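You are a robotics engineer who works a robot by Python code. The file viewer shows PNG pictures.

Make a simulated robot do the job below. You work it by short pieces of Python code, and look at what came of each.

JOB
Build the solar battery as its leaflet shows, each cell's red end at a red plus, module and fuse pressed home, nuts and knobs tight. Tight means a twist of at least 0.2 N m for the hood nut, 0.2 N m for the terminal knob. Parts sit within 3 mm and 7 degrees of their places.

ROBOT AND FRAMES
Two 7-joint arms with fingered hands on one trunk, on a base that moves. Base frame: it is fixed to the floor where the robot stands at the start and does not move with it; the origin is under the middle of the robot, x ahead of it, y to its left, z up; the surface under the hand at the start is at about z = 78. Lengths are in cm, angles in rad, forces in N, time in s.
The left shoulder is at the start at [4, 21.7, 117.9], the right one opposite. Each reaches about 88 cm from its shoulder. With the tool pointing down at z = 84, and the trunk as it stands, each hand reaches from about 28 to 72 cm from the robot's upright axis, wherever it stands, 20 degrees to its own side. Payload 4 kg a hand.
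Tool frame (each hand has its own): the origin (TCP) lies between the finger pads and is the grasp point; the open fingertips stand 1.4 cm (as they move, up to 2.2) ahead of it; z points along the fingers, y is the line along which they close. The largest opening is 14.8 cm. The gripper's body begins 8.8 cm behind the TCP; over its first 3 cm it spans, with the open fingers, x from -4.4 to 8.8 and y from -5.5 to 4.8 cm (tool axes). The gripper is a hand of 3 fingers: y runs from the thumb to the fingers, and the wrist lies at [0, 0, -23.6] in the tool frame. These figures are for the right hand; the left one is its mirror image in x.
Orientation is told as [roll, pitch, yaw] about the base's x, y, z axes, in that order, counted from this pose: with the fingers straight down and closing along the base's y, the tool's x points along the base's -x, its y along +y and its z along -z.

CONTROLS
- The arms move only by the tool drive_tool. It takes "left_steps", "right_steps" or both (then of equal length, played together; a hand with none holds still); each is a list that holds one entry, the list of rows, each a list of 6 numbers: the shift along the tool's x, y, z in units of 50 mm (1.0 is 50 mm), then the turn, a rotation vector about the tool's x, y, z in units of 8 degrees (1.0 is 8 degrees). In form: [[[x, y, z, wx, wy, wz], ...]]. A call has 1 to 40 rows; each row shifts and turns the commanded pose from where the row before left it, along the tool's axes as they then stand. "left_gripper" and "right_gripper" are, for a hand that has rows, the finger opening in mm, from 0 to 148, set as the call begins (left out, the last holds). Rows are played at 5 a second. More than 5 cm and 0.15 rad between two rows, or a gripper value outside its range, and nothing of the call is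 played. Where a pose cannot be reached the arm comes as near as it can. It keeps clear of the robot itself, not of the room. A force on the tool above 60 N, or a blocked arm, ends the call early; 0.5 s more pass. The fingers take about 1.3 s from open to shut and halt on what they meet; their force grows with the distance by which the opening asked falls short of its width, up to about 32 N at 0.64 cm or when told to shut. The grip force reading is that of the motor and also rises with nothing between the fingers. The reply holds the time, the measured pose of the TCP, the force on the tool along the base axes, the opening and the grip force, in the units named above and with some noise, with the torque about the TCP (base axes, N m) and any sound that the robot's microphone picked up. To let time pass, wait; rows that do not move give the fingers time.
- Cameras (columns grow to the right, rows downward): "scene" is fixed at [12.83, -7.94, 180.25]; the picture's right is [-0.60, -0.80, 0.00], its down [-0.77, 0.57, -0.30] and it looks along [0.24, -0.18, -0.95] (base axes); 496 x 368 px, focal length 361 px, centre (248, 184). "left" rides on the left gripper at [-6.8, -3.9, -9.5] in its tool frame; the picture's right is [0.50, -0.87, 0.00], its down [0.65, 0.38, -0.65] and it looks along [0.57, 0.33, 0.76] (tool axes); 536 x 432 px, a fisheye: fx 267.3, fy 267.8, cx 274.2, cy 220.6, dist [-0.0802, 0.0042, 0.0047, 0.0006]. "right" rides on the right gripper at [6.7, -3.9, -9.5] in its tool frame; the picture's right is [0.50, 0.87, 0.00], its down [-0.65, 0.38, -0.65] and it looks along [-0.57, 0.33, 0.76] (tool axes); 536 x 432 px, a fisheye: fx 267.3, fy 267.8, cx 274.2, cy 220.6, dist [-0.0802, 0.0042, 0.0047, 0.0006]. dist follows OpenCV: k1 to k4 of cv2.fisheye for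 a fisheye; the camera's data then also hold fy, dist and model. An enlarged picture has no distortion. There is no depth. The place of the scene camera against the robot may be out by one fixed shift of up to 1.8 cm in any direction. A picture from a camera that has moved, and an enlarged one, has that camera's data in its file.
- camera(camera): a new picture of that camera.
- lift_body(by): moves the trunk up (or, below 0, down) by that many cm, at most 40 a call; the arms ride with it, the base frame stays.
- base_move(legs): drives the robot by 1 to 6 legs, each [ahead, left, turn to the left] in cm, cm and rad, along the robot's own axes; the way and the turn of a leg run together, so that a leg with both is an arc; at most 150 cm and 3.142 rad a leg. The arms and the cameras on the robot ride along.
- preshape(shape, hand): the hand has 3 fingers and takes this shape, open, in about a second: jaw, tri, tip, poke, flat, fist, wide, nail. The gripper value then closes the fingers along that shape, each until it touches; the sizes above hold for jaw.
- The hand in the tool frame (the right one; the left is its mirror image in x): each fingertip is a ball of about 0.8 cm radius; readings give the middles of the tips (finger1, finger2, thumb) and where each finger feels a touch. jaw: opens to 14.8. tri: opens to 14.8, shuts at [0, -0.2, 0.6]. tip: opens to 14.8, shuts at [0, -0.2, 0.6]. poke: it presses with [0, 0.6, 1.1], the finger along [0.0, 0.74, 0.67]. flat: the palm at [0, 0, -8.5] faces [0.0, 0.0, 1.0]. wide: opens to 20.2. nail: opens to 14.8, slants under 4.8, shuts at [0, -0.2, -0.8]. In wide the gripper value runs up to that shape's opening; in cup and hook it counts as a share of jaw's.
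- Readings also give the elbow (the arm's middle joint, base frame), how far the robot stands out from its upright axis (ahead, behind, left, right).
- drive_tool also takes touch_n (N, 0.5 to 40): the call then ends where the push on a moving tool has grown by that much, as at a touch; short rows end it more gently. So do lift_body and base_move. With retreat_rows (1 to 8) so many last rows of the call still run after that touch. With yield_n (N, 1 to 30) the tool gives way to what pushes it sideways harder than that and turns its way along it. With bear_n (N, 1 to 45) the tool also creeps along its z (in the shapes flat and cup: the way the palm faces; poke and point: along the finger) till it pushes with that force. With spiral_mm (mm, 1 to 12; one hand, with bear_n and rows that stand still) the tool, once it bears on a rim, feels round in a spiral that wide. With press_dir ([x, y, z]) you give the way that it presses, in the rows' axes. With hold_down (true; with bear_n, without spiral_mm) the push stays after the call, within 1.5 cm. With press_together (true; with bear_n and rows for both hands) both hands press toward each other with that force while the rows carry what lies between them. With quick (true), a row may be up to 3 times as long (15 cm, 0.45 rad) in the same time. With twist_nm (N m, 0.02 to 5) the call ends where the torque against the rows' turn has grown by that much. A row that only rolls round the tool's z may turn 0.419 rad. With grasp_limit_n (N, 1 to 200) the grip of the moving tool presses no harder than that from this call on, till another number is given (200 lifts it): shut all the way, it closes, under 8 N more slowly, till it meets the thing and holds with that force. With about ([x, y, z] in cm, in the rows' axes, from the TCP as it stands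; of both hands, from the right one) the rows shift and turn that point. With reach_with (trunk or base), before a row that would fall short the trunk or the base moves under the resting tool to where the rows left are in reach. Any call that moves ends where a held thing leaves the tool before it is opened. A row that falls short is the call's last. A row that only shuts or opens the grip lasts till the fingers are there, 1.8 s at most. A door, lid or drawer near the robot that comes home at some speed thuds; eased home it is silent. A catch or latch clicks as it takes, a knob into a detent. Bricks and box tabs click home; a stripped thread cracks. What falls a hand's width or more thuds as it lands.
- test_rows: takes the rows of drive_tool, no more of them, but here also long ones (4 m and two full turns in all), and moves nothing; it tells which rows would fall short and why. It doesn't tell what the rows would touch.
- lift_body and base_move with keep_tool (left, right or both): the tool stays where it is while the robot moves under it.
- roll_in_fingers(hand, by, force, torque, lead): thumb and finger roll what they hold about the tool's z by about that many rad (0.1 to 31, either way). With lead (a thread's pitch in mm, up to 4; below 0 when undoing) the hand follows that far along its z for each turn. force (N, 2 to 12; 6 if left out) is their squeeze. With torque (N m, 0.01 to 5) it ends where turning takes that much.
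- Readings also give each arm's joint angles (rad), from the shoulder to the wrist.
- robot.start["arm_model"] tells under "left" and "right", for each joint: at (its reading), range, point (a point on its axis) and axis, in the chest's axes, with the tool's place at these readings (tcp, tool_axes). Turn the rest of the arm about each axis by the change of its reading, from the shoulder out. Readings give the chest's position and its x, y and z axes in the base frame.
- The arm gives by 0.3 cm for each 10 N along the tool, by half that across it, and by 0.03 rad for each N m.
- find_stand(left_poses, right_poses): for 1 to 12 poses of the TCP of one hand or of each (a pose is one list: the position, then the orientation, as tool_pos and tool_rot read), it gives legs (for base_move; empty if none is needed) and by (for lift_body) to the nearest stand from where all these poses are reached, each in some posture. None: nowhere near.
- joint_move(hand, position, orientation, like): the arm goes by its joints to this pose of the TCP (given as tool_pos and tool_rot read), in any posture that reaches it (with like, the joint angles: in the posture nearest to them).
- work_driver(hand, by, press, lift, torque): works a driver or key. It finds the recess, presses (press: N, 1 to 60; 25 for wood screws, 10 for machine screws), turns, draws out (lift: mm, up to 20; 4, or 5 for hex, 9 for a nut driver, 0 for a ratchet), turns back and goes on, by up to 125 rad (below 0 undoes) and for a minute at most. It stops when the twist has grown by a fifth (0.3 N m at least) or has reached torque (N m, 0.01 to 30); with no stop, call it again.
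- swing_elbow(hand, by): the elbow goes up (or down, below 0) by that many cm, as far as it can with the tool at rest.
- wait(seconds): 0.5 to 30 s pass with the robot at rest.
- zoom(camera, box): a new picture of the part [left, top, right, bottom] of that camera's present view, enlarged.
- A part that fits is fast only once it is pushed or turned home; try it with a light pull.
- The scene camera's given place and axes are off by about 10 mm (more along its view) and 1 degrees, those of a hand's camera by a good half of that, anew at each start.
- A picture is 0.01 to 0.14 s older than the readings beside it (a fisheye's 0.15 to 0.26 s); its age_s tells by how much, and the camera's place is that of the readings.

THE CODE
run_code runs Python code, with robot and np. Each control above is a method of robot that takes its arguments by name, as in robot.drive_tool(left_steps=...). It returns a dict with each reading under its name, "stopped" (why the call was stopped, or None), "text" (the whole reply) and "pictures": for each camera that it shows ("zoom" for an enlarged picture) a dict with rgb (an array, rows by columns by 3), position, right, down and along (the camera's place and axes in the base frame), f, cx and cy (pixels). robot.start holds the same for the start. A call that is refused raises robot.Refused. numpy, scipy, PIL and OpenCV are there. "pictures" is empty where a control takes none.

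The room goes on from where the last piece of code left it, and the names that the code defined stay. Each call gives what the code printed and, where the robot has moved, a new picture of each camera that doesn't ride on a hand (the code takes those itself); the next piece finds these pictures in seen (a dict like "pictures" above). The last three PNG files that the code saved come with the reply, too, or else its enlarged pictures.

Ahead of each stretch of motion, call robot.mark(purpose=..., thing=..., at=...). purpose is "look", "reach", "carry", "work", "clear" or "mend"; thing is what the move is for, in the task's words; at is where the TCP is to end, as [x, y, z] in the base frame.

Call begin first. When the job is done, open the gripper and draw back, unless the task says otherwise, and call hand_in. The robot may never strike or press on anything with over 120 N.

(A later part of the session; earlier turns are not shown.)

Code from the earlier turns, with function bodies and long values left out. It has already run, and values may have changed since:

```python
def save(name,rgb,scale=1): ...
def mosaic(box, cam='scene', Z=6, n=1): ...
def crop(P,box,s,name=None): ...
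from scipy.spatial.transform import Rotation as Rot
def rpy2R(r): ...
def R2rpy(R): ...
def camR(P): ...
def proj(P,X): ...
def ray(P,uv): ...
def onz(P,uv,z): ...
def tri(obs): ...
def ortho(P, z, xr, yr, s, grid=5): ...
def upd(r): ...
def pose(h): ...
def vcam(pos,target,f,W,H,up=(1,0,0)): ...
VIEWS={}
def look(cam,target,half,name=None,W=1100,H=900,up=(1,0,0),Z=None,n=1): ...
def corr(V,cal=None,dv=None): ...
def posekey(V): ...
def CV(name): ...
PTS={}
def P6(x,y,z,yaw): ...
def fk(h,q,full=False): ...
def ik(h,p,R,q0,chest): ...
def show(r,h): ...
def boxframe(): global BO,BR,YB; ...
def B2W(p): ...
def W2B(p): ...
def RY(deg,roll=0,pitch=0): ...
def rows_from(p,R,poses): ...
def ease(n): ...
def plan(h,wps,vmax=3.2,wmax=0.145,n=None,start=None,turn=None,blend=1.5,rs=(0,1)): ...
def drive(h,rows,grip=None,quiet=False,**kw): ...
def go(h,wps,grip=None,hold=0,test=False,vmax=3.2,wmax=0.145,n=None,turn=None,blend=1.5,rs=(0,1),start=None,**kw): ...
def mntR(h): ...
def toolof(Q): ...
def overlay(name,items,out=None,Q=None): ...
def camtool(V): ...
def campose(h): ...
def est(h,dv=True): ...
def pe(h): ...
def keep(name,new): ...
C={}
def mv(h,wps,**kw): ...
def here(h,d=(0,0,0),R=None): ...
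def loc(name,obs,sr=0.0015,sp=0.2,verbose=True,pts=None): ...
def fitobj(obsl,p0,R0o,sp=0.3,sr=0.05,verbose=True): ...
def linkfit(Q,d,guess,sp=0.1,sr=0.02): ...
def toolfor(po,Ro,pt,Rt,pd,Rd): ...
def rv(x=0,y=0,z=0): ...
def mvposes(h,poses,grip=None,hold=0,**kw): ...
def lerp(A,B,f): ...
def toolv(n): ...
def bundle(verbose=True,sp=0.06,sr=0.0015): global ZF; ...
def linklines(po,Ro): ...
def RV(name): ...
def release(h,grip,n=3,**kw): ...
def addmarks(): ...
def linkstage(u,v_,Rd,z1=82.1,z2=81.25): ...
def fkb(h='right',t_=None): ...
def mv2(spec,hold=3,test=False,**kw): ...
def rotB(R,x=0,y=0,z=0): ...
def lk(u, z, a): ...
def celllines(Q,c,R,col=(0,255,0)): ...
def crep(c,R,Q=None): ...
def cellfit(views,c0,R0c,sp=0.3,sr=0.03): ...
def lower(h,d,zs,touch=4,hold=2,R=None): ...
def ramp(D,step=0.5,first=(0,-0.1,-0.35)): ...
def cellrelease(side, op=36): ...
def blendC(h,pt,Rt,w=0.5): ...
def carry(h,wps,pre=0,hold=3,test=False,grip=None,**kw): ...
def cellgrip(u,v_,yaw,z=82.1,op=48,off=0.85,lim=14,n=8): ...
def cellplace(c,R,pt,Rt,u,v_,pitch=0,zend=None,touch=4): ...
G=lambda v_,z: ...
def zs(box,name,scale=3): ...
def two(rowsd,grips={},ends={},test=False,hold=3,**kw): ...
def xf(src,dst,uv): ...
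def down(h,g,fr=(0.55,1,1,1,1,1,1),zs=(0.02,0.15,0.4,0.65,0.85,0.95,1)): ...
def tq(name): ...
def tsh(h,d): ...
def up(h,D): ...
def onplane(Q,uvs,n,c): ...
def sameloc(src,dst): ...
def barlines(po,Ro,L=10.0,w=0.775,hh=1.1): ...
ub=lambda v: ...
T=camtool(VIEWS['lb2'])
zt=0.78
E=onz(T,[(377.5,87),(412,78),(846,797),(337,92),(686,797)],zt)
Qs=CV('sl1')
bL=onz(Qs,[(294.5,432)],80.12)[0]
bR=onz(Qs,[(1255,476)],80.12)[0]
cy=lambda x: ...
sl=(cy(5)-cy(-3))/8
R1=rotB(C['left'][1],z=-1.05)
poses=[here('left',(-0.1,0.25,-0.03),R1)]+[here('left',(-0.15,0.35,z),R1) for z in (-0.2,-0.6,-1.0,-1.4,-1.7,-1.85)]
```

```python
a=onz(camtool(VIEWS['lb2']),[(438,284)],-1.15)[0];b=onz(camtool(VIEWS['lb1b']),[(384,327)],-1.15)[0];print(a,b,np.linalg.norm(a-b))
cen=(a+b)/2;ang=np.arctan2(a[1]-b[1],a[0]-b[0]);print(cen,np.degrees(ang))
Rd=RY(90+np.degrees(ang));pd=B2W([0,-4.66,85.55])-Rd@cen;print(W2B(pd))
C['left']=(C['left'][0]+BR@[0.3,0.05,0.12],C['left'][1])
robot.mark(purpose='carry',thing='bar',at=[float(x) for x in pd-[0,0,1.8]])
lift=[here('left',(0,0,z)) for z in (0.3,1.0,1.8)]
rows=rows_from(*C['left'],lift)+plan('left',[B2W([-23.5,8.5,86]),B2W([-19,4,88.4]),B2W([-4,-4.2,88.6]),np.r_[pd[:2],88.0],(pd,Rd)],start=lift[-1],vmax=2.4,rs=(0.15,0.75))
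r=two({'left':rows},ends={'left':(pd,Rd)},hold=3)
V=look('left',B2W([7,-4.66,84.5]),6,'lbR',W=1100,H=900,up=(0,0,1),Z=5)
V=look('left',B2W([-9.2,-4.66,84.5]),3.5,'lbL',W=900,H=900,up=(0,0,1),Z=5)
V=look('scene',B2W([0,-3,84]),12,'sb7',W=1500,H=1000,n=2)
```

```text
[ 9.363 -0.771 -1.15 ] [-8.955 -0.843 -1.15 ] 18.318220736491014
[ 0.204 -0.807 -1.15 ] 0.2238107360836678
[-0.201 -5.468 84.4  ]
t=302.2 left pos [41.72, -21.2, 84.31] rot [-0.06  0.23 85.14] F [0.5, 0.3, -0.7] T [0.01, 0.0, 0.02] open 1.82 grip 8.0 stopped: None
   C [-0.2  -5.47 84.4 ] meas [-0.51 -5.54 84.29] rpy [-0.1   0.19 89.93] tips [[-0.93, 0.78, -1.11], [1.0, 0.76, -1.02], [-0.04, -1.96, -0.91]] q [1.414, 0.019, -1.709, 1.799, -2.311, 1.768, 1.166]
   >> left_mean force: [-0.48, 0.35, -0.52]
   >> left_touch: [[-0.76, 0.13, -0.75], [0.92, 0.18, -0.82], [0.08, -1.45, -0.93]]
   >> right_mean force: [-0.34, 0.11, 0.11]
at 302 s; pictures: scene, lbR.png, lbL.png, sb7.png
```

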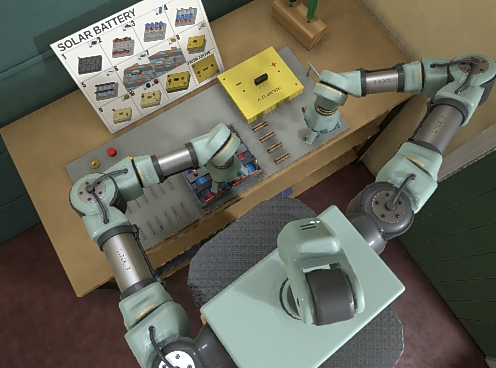

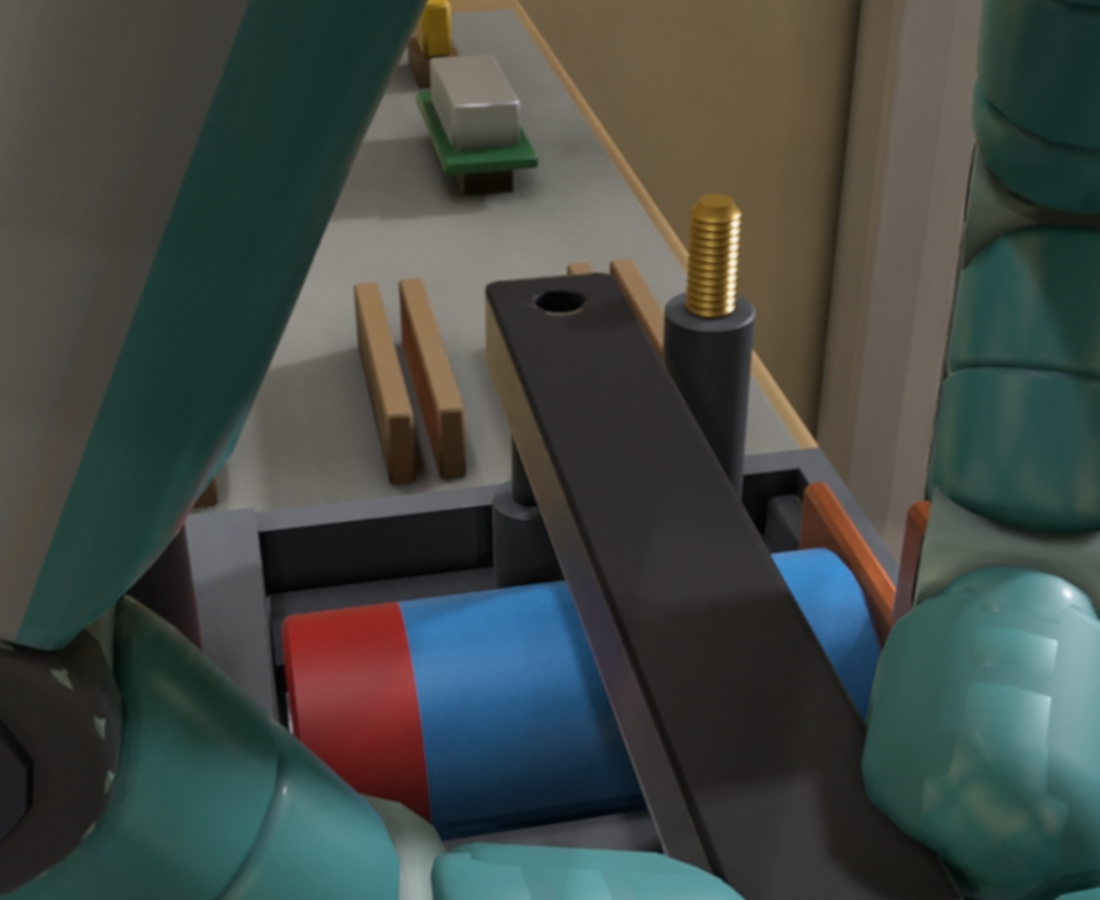

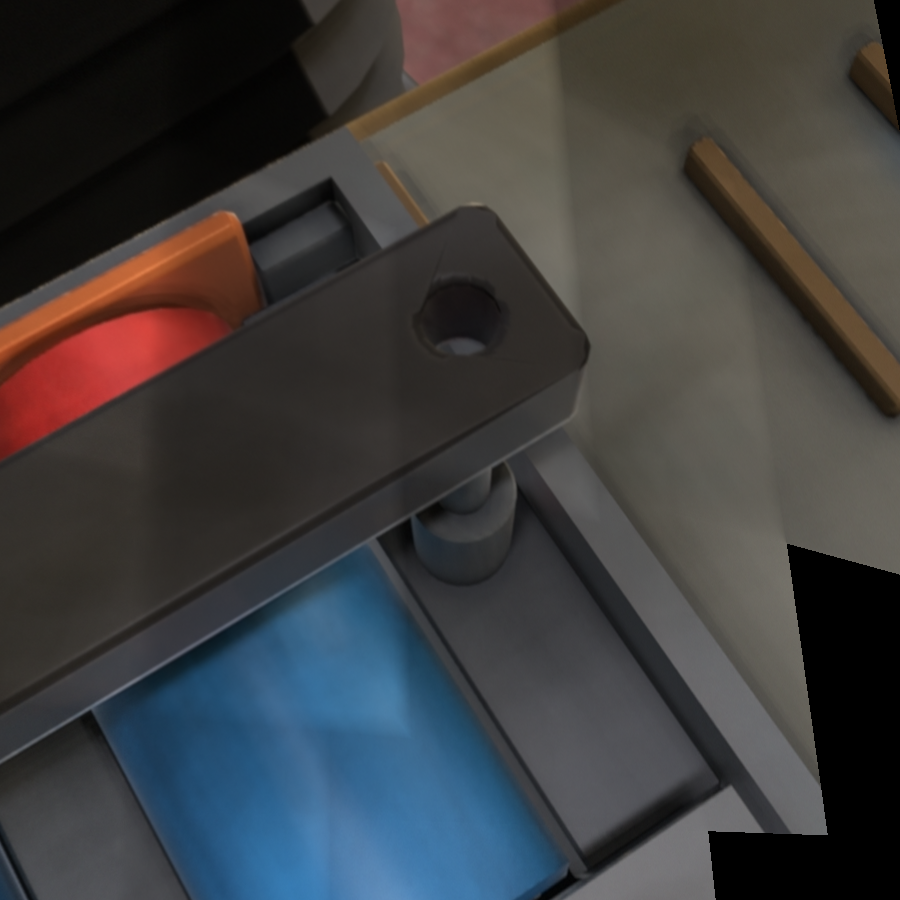

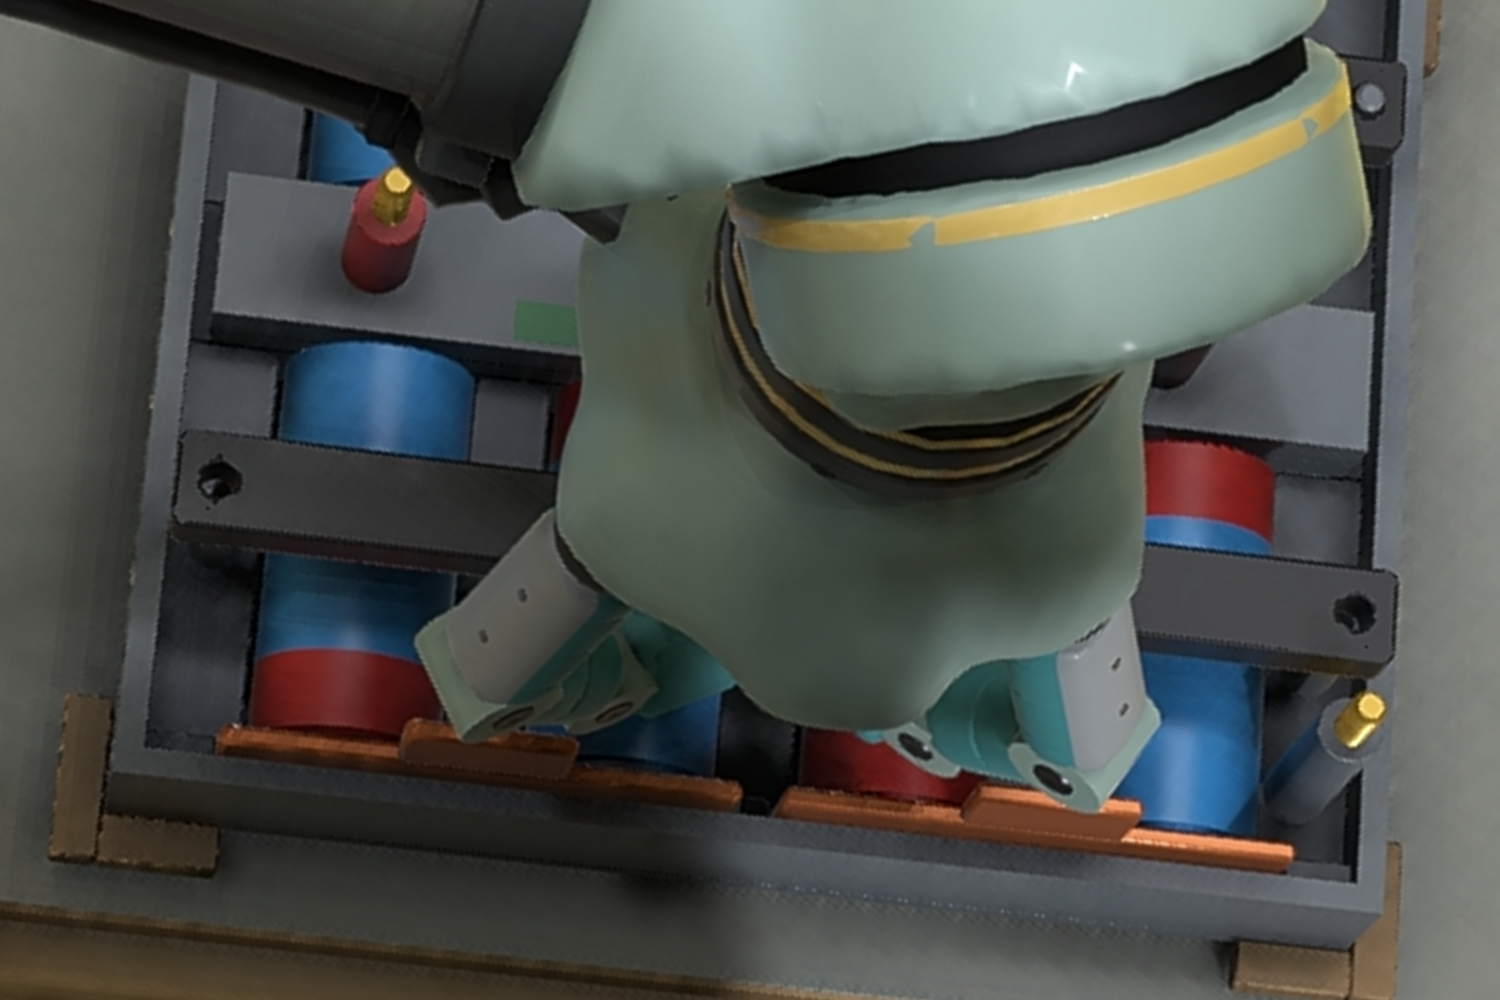

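```python
Ql=loc('lbR',{'gNR':(716,202),'cNR':(817,448),'iNR':(799,469),'spNR':(256,510),'cNL':xf('lbL','lbR',(346,127)),'iNL':xf('lbL','lbR',(332,178)),'spNL':xf('lbL','lbR',(731,785))})
Ql2=sameloc('lbR','lbL');Qs=CV('sb7')
so={'red':(397,180),'gNR':(1370,706),'pFR':(1371,98),'iNL':(145,746),'iNR':(1356,882),'spNL':(214,311),'spNR':(1367,450)}
res=np.array([proj(Qs,PTS[k])[0]-uv for k,uv in so.items()]);print(np.round(res,1).tolist(),res.mean(0));m=res.mean(0)
po,Ro=fitobj([(Ql,(9.23,0,0),(560,300)),(Ql2,(-9.23,0,0),(461,318)),(Qs,(-9.23,0,0),np.array((218,480))+m),(Qs,(9.23,0,0),np.array((1355,612))+m)],B2W([0,-4.66,85.5]),rv())
print(W2B(po),np.degrees(Rot.from_matrix(BR.T@Ro).as_rotvec()),[np.round(W2B(po+Ro@[s*9.23,0,0]),2) for s in(-1,1)])
overlay('lbR',barlines(po,Ro),out='o1',Q=Ql);overlay('lbL',barlines(po,Ro)+[('pt',PTS['pNL']),('pt',PTS['pNL']-[0,0,1.15])],out='o2',Q=Ql2)
```

```text
loc lbR d [-0.214 -0.099  0.08 ] [ 0.071  0.036 -0.044] res {'gNR': [-0.0, -0.3], 'cNR': [1.9, 0.7], 'iNR': [-0.2, 1.0], 'spNR': [-4.6, 0.3], 'cNL': [-2.7, -2.0], 'iNL': [12.9, 2.5], 'spNL': [-1.9, -1.4]} 
  tool box [-0.44 -5.76 84.35] rpy [-0.09  0.08 89.93]
[[-0.6, 1.3], [-0.5, -0.7], [-1.9, -1.2], [-0.9, 2.5], [-0.3, 1.0], [-0.7, 2.4], [-1.8, -0.8]] [-0.973  0.648]
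fit res [ 0.2  0.2  1.2 -0.2  1.9  1.1  0.9 -0.3] sd [0.01  0.013 0.019 0.275 2.855 0.068]
[-0.198 -4.995 85.389] [ 0.    -0.298 -0.01 ] [array([-9.43, -4.99, 85.34]), array([ 9.03, -5.  , 85.44])]
at 302 s; pictures: o1.png, o2.png
```

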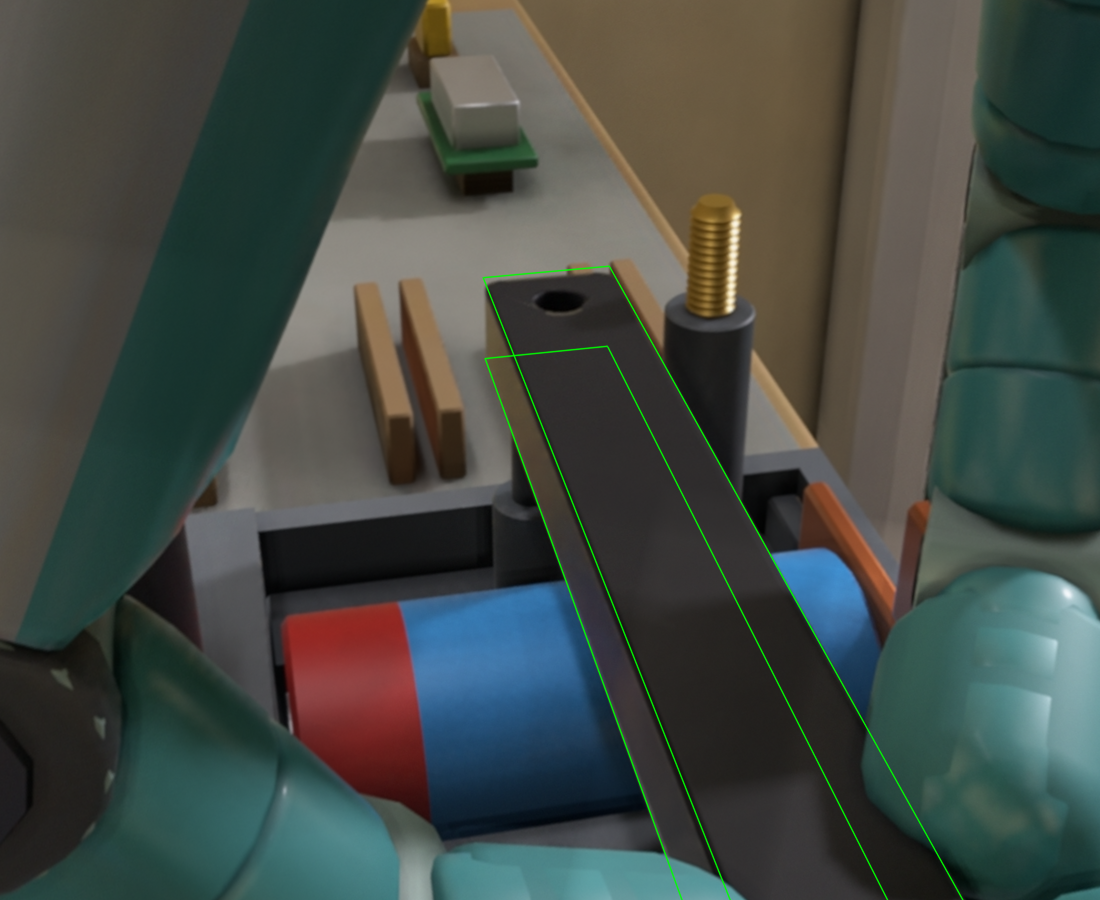

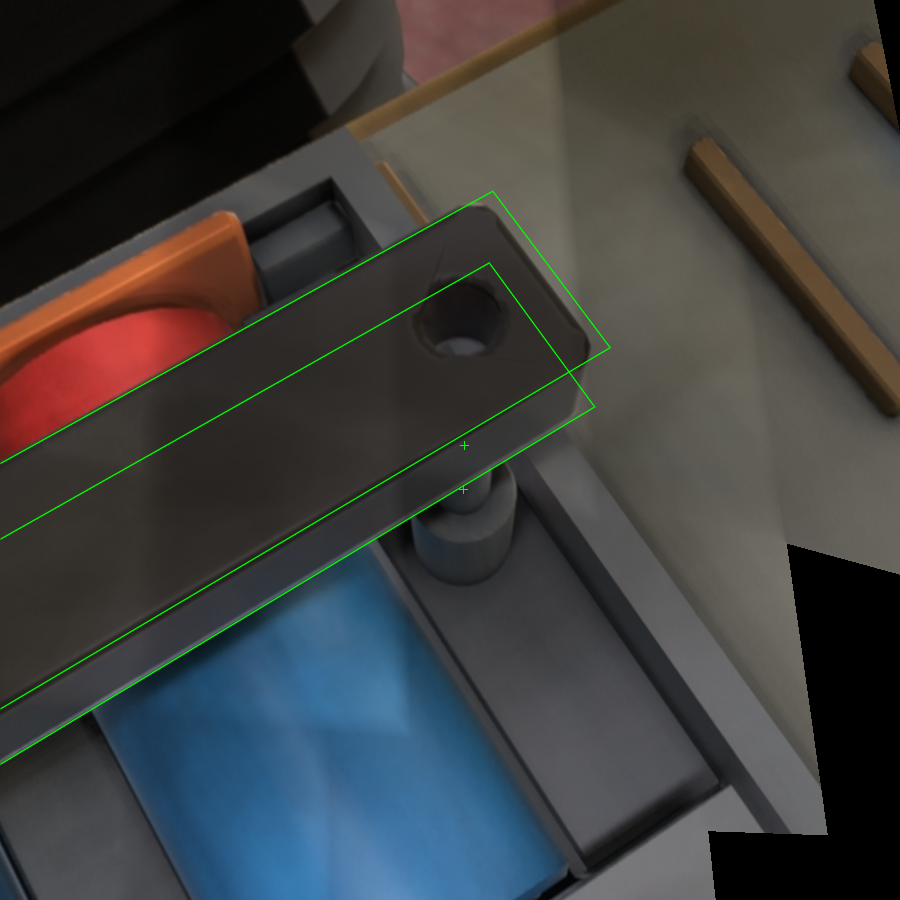

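```python
poses=[here('left',(0.15,0.25,-0.05))]+[here('left',(0.2,0.335,z)) for z in (-0.15,-0.3,-0.45,-0.62,-0.8,-1.05,-1.3,-1.5)]
r=mvposes('left',poses,hold=3,touch_n=3.2)
V=look('left',B2W([7,-4.66,84.5]),6,'lbR',W=1100,H=900,up=(0,0,1),Z=5)
V=look('left',B2W([-9.2,-4.66,84.5]),3.5,'lbL',W=900,H=900,up=(0,0,1),Z=5)
V=look('scene',B2W([0,-3,84]),12,'sb7',W=1500,H=1000,n=2)
```

```text
t=304.4 left pos [42.04, -21.27, 83.62] rot [-0.11  0.23 85.08] F [0.5, -0.3, -0.5] T [0.0, 0.02, 0.0] open 1.82 grip 8.7 stopped: stopped in row 8 (left hand): the force on the tool changed by as much as was asked; the commanded pose now lies on the row's line, as far along as the tool got
   >> left_touch: [[-0.86, 0.19, -0.83], [0.98, 0.24, -0.74], [-0.05, -1.4, -0.89]]
   C [-0.29 -5.27 83.49] meas [-0.29 -5.27 83.49] rpy [-0.15  0.18 89.82] tips [[-0.93, 0.78, -1.11], [1.0, 0.76, -1.02], [-0.04, -1.96, -0.91]]
at 304 s; pictures: scene, lbR.png, lbL.png, sb7.png
```

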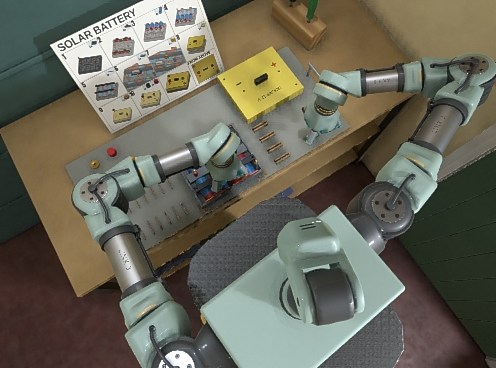

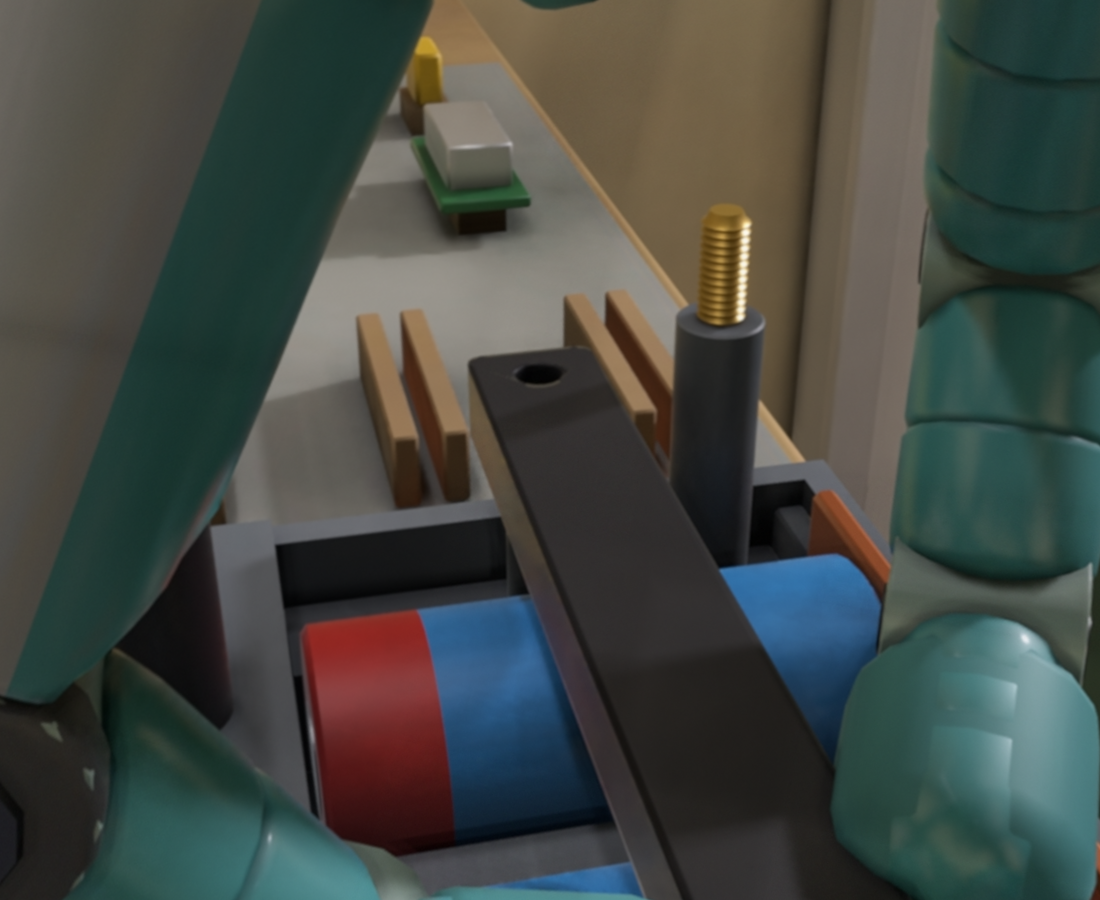

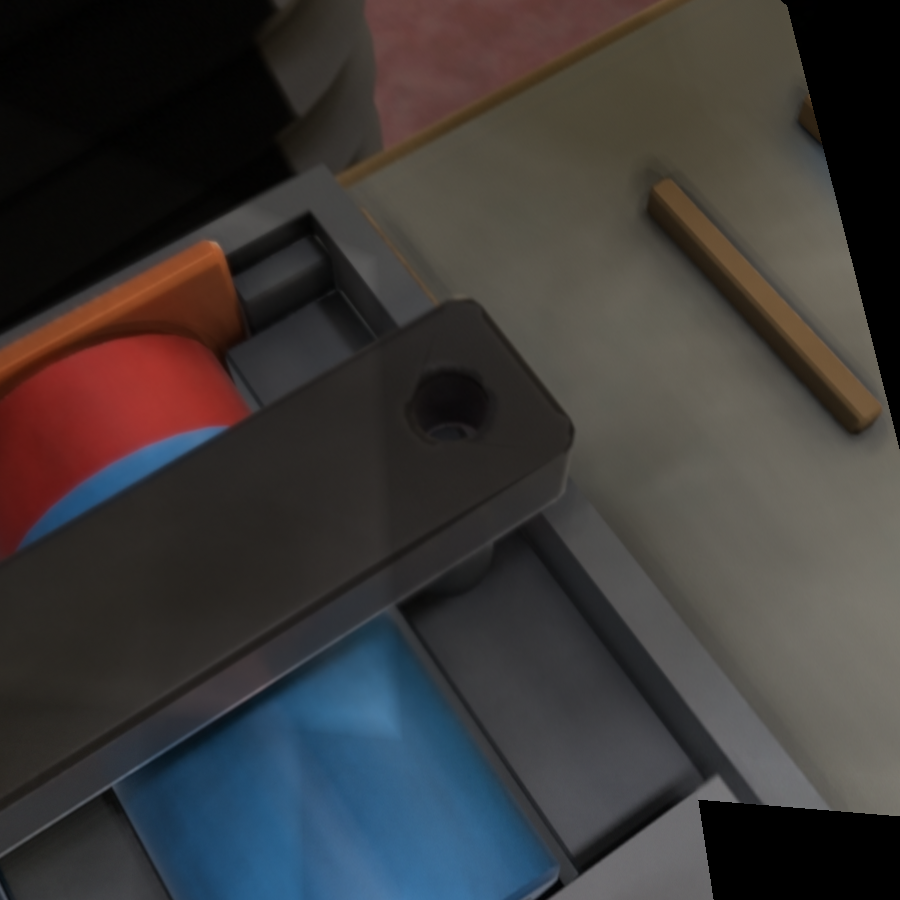

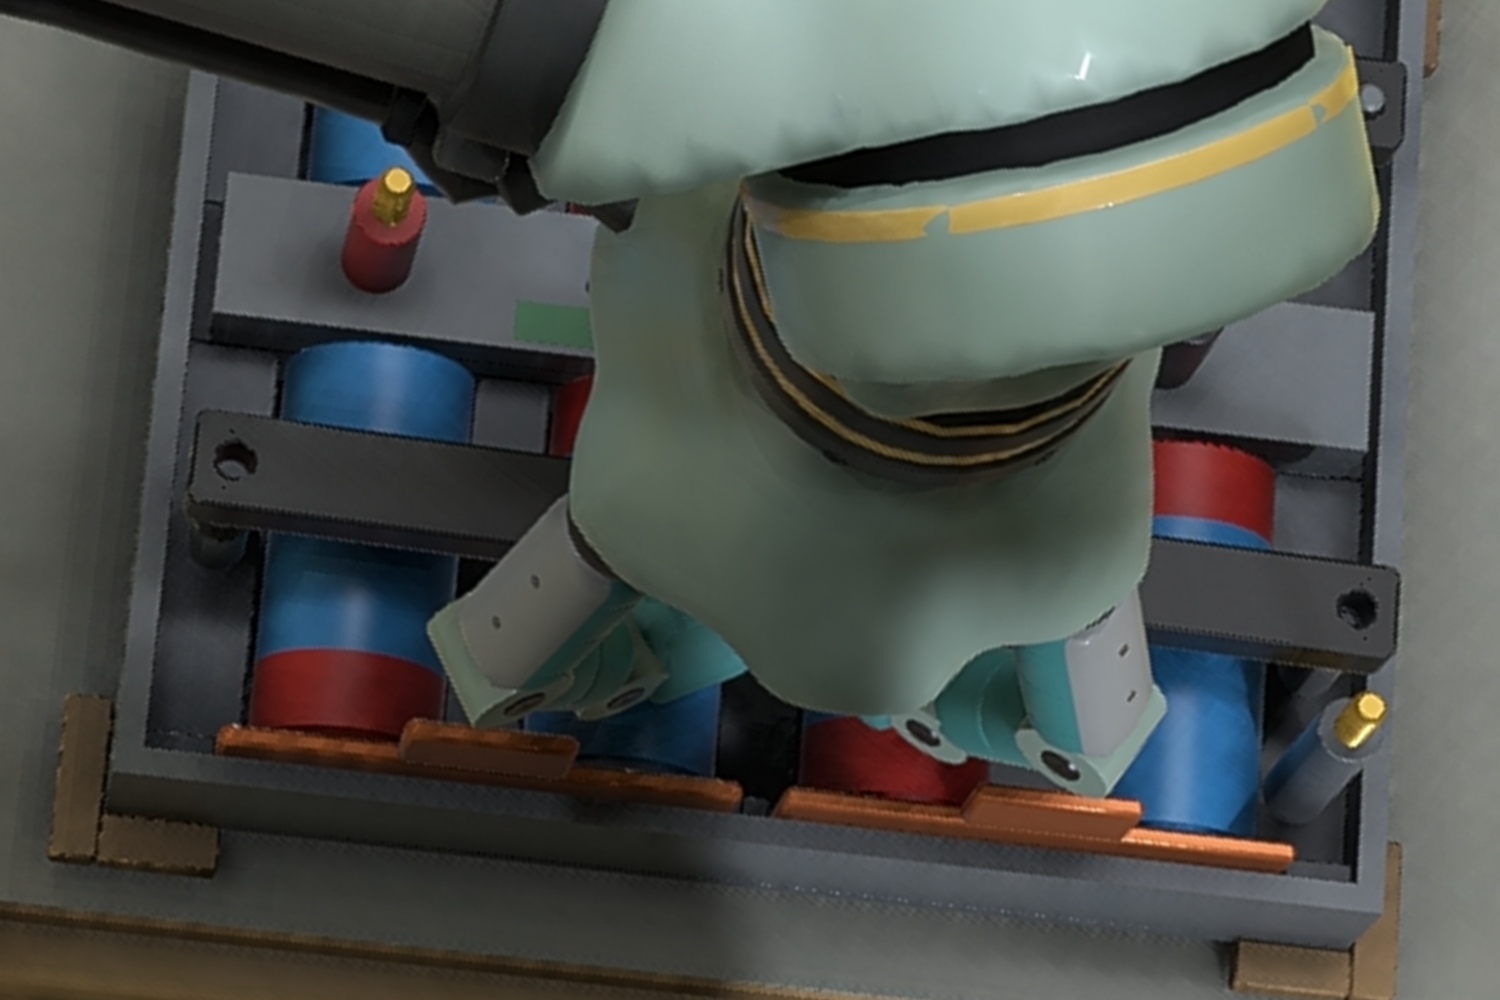

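```python
Ql=loc('lbR',{'gNR':(727,211),'cNR':(823,460),'iNR':(805,479),'spNR':(271,520),'cNL':xf('lbL','lbR',(324,165)),'spNL':xf('lbL','lbR',(720,774))})
Ql2=sameloc('lbR','lbL');Qs=CV('sb7')
po,Ro=fitobj([(Ql,(9.23,0,0),(539,374)),(Ql2,(-9.23,0,0),(451,405)),(Qs,(-9.23,0,0),np.array((235,459))+m),(Qs,(9.23,0,0),np.array((1357,608))+m)],B2W([0,-4.66,84.8]),rv())
print(W2B(po),np.degrees(Rot.from_matrix(BR.T@Ro).as_rotvec()),[np.round(W2B(po+Ro@[s*9.23,0,0]),2) for s in(-1,1)])
```

```text
loc lbR d [ 0.013 -0.082  0.187] [ 0.173  0.158 -0.006] res {'gNR': [-0.9, -1.2], 'cNR': [-1.7, -0.1], 'iNR': [-2.1, 1.2], 'spNR': [-5.2, 1.4], 'cNL': [1.8, 1.9], 'spNL': [1.6, -3.2]} 
  tool box [-0.19 -5.31 83.61] rpy [-0.01 -0.03 89.82]
fit res [-0.1  0.   1.1 -0.3  1.4  1.   0.6  0.2] sd [0.011 0.013 0.019 0.286 2.855 0.074]
[ 0.044 -4.54  84.663] [-0.002  1.112 -0.553] [array([-9.18, -4.45, 84.84]), array([ 9.27, -4.63, 84.48])]
at 304 s; pictures: none, as the robot has not moved
```

```python
R1=rotB(C['left'][1],z=0.6)
poses=[here('left',(-0.03,-0.11,0.06),R1)]*2+[here('left',(-0.03,-0.11,z),R1) for z in (-0.05,-0.25,-0.45,-0.65,-0.8)]
r=mvposes('left',poses,hold=3,touch_n=4)
V=look('left',B2W([7,-4.66,84.5]),6,'lbR',W=1100,H=900,up=(0,0,1),Z=5)
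V=look('left',B2W([-9.2,-4.66,84.5]),3.5,'lbL',W=900,H=900,up=(0,0,1),Z=5)
V=look('scene',B2W([0,-3,84]),12,'sb7',W=1500,H=1000,n=2)
```

```text
t=306.7 left pos [41.88, -21.39, 82.85] rot [-0.11  0.17 86.06] F [-1.0, 0.3, 0.3] T [0.05, 0.01, -0.02] open 1.81 grip 8.0 stopped: None
   >> left_mean force: [0.04, 0.71, -0.54]
   >> left_touch: [[-0.91, 0.16, -0.84], [0.93, 0.18, -0.72], [-0.01, -1.4, -0.99]]
   >> right_mean force: [-0.09, -0.07, 0.21]
   C [-0.32 -5.38 82.69] meas [-0.23 -5.36 82.73] rpy [-0.02  0.17 90.8 ] tips [[-0.98, 0.74, -0.99], [1.0, 0.76, -1.02], [-0.04, -1.96, -0.91]]
at 307 s; pictures: scene, lbR.png, lbL.png, sb7.png
```

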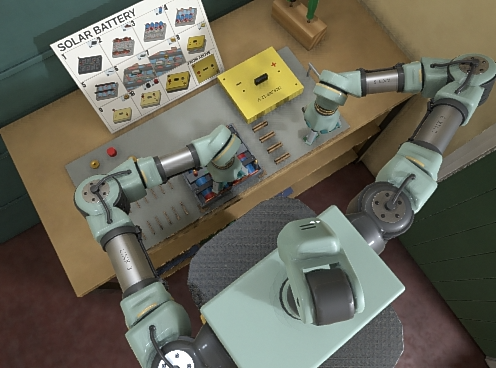

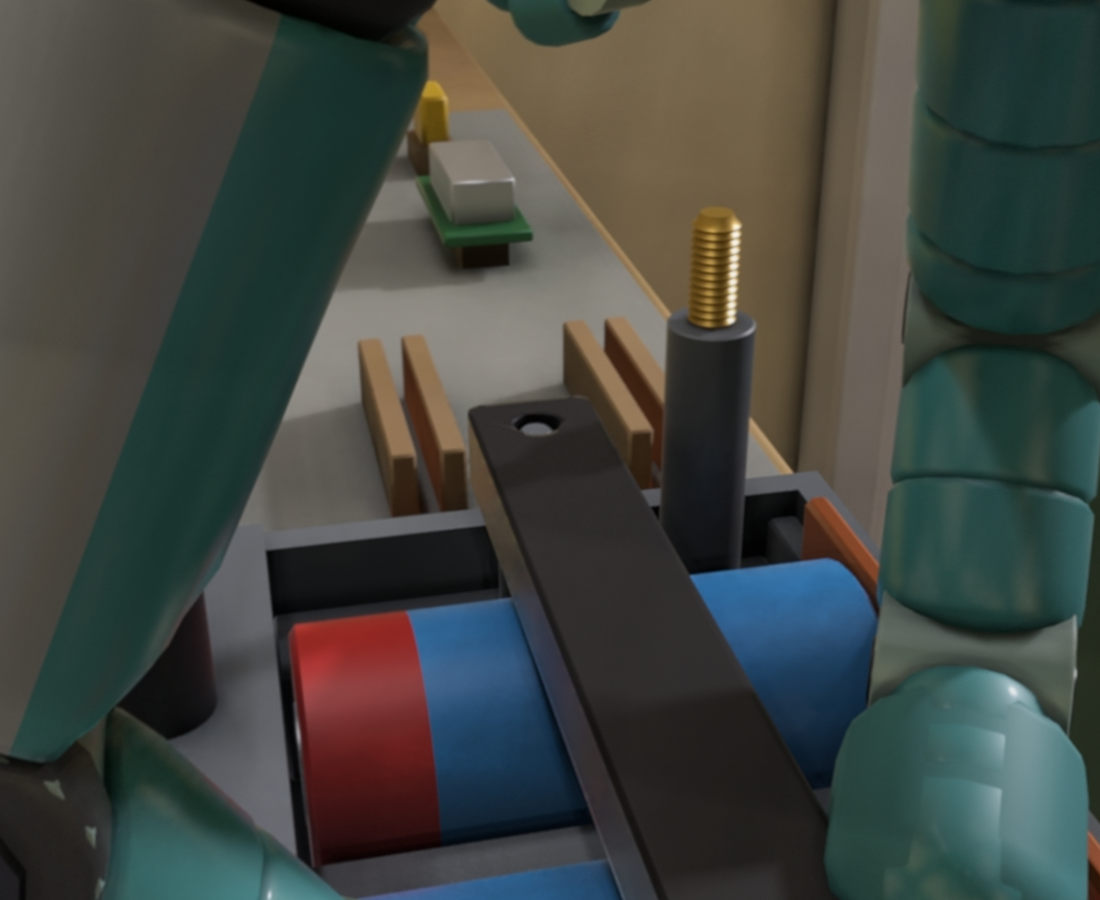

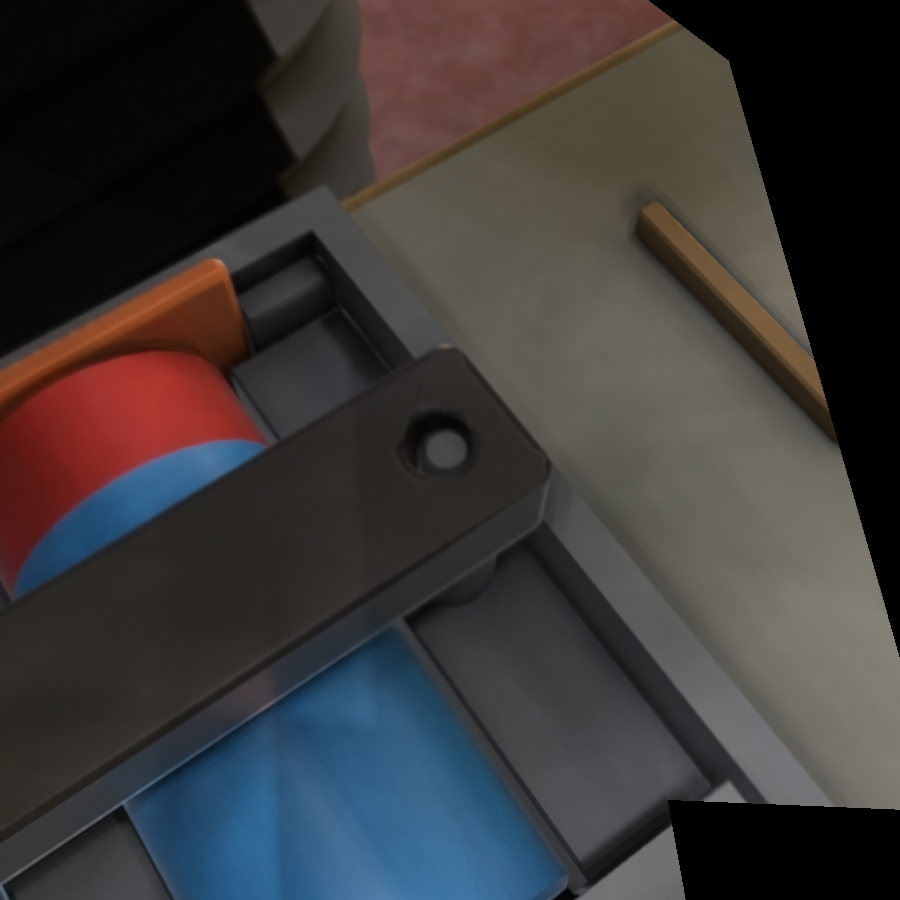

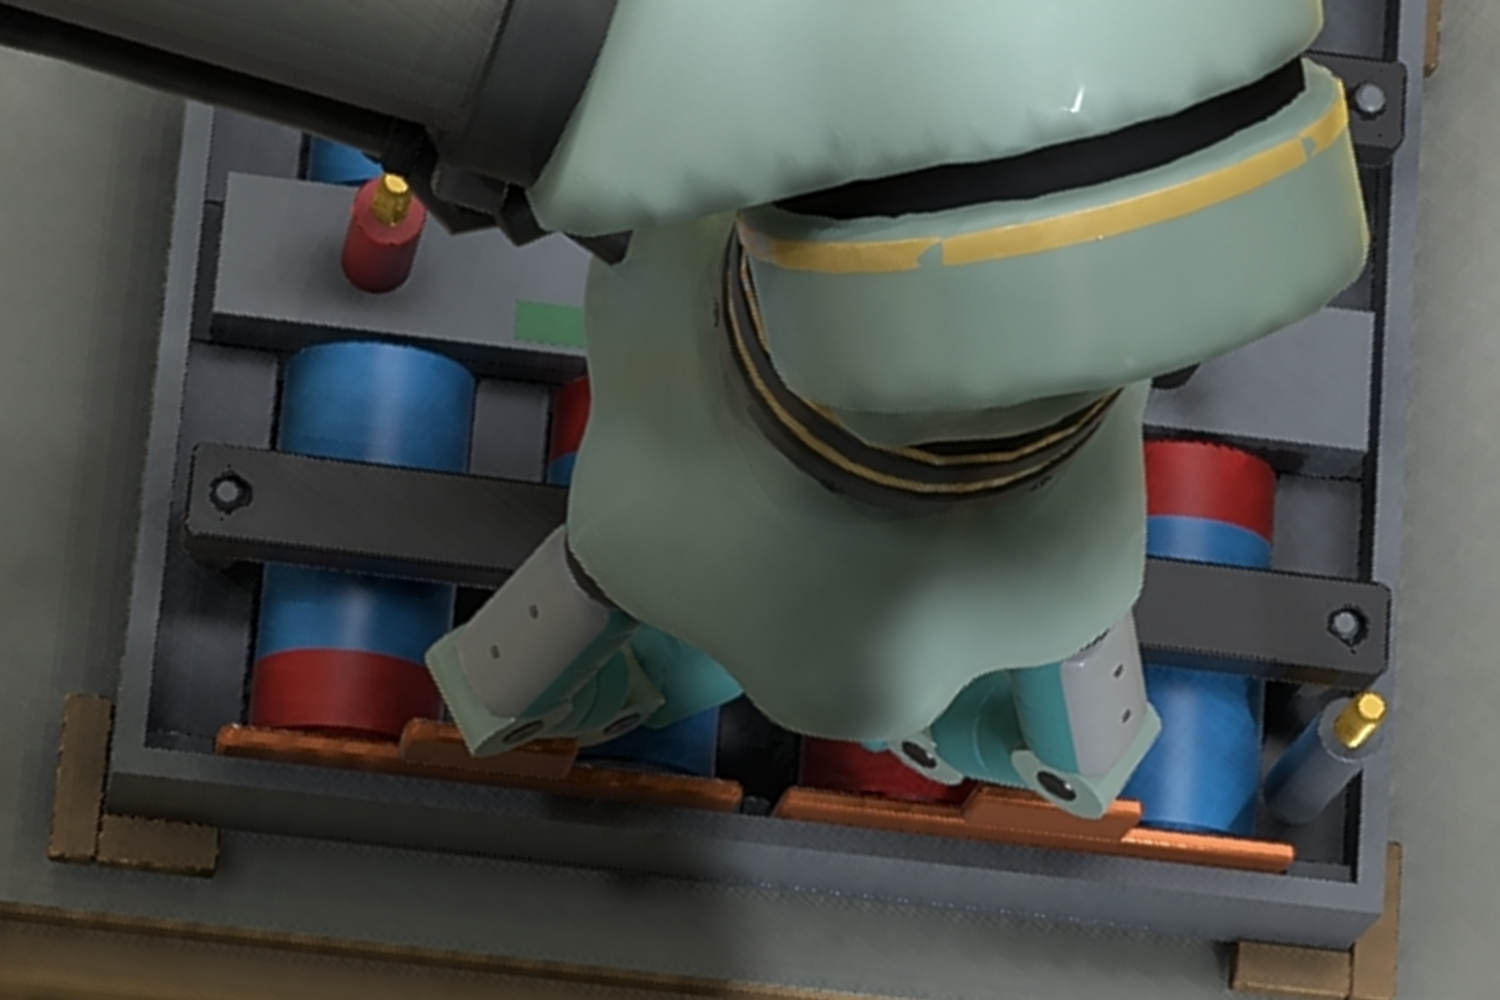

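```python
r=mvposes('left',[here('left',(0,0,-0.1))]*1)
endL=(B2W([-20.95,15.0,84.0]),RY(90))
robot.mark(purpose='clear',thing='bar',at=[float(x) for x in endL[0]])
rel=[here('left',(0,0,z)) for z in (0,0.05,0.2,0.7,1.7)]
rows=rows_from(*C['left'],rel)+plan('left',[B2W([-0.3,-5.2,88.8]),B2W([-12,5,89.3]),B2W([-20,14,87.5]),endL],start=rel[-1])
r=two({'left':rows},grips={'left':25},ends={'left':endL})
V=look('scene',B2W([0,0,83]),12.5,'sb7',W=1400,H=1200,n=2)
V=look('right',B2W([31.5,-7.2,80.5]),7.5,'rm1',W=1400,H=1000,up=(0,0,1),Z=5)
V=look('scene',B2W([32,-7.2,81]),8,'sm1',W=1200,H=900,n=2)
```

```text
t=307.0 left pos [41.89, -21.38, 82.85] rot [-0.11  0.17 86.06] F [0.2, 0.7, 0.1] T [0.01, 0.0, -0.02] open 1.77 grip 7.8 stopped: None
   >> left_touch: [[-0.93, 0.17, -0.81], [0.99, 0.18, -0.9], [-0.03, -1.4, -0.83]]
   C [-0.32 -5.38 82.59] meas [-0.24 -5.35 82.73] rpy [-0.02  0.16 90.81] tips [[-0.98, 0.74, -0.99], [1.0, 0.76, -1.02], [-0.04, -1.96, -0.91]]
t=312.4 left pos [63.79, -2.21, 84.18] rot [ 0.   -0.23 85.43] F [-0.2, -0.7, 0.2] T [0.0, 0.0, 0.01] open 2.47 grip 0.0 stopped: None
   C [-20.95  15.    84.  ] meas [-21.11  14.92  84.04] rpy [ 0.01 -0.31 90.17] tips [[-1.78, 1.05, -0.81], [1.74, 1.08, -0.78], [0.13, -1.98, -0.79]] q [1.484, 0.3, -1.742, 1.194, -2.066, 1.621, 0.333]
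   >> left_mean force: [0.46, -0.06, -0.32]
   >> right_mean force: [0.29, -0.12, -0.08]
at 312 s; pictures: scene, sb7.png, rm1.png, sm1.png
```

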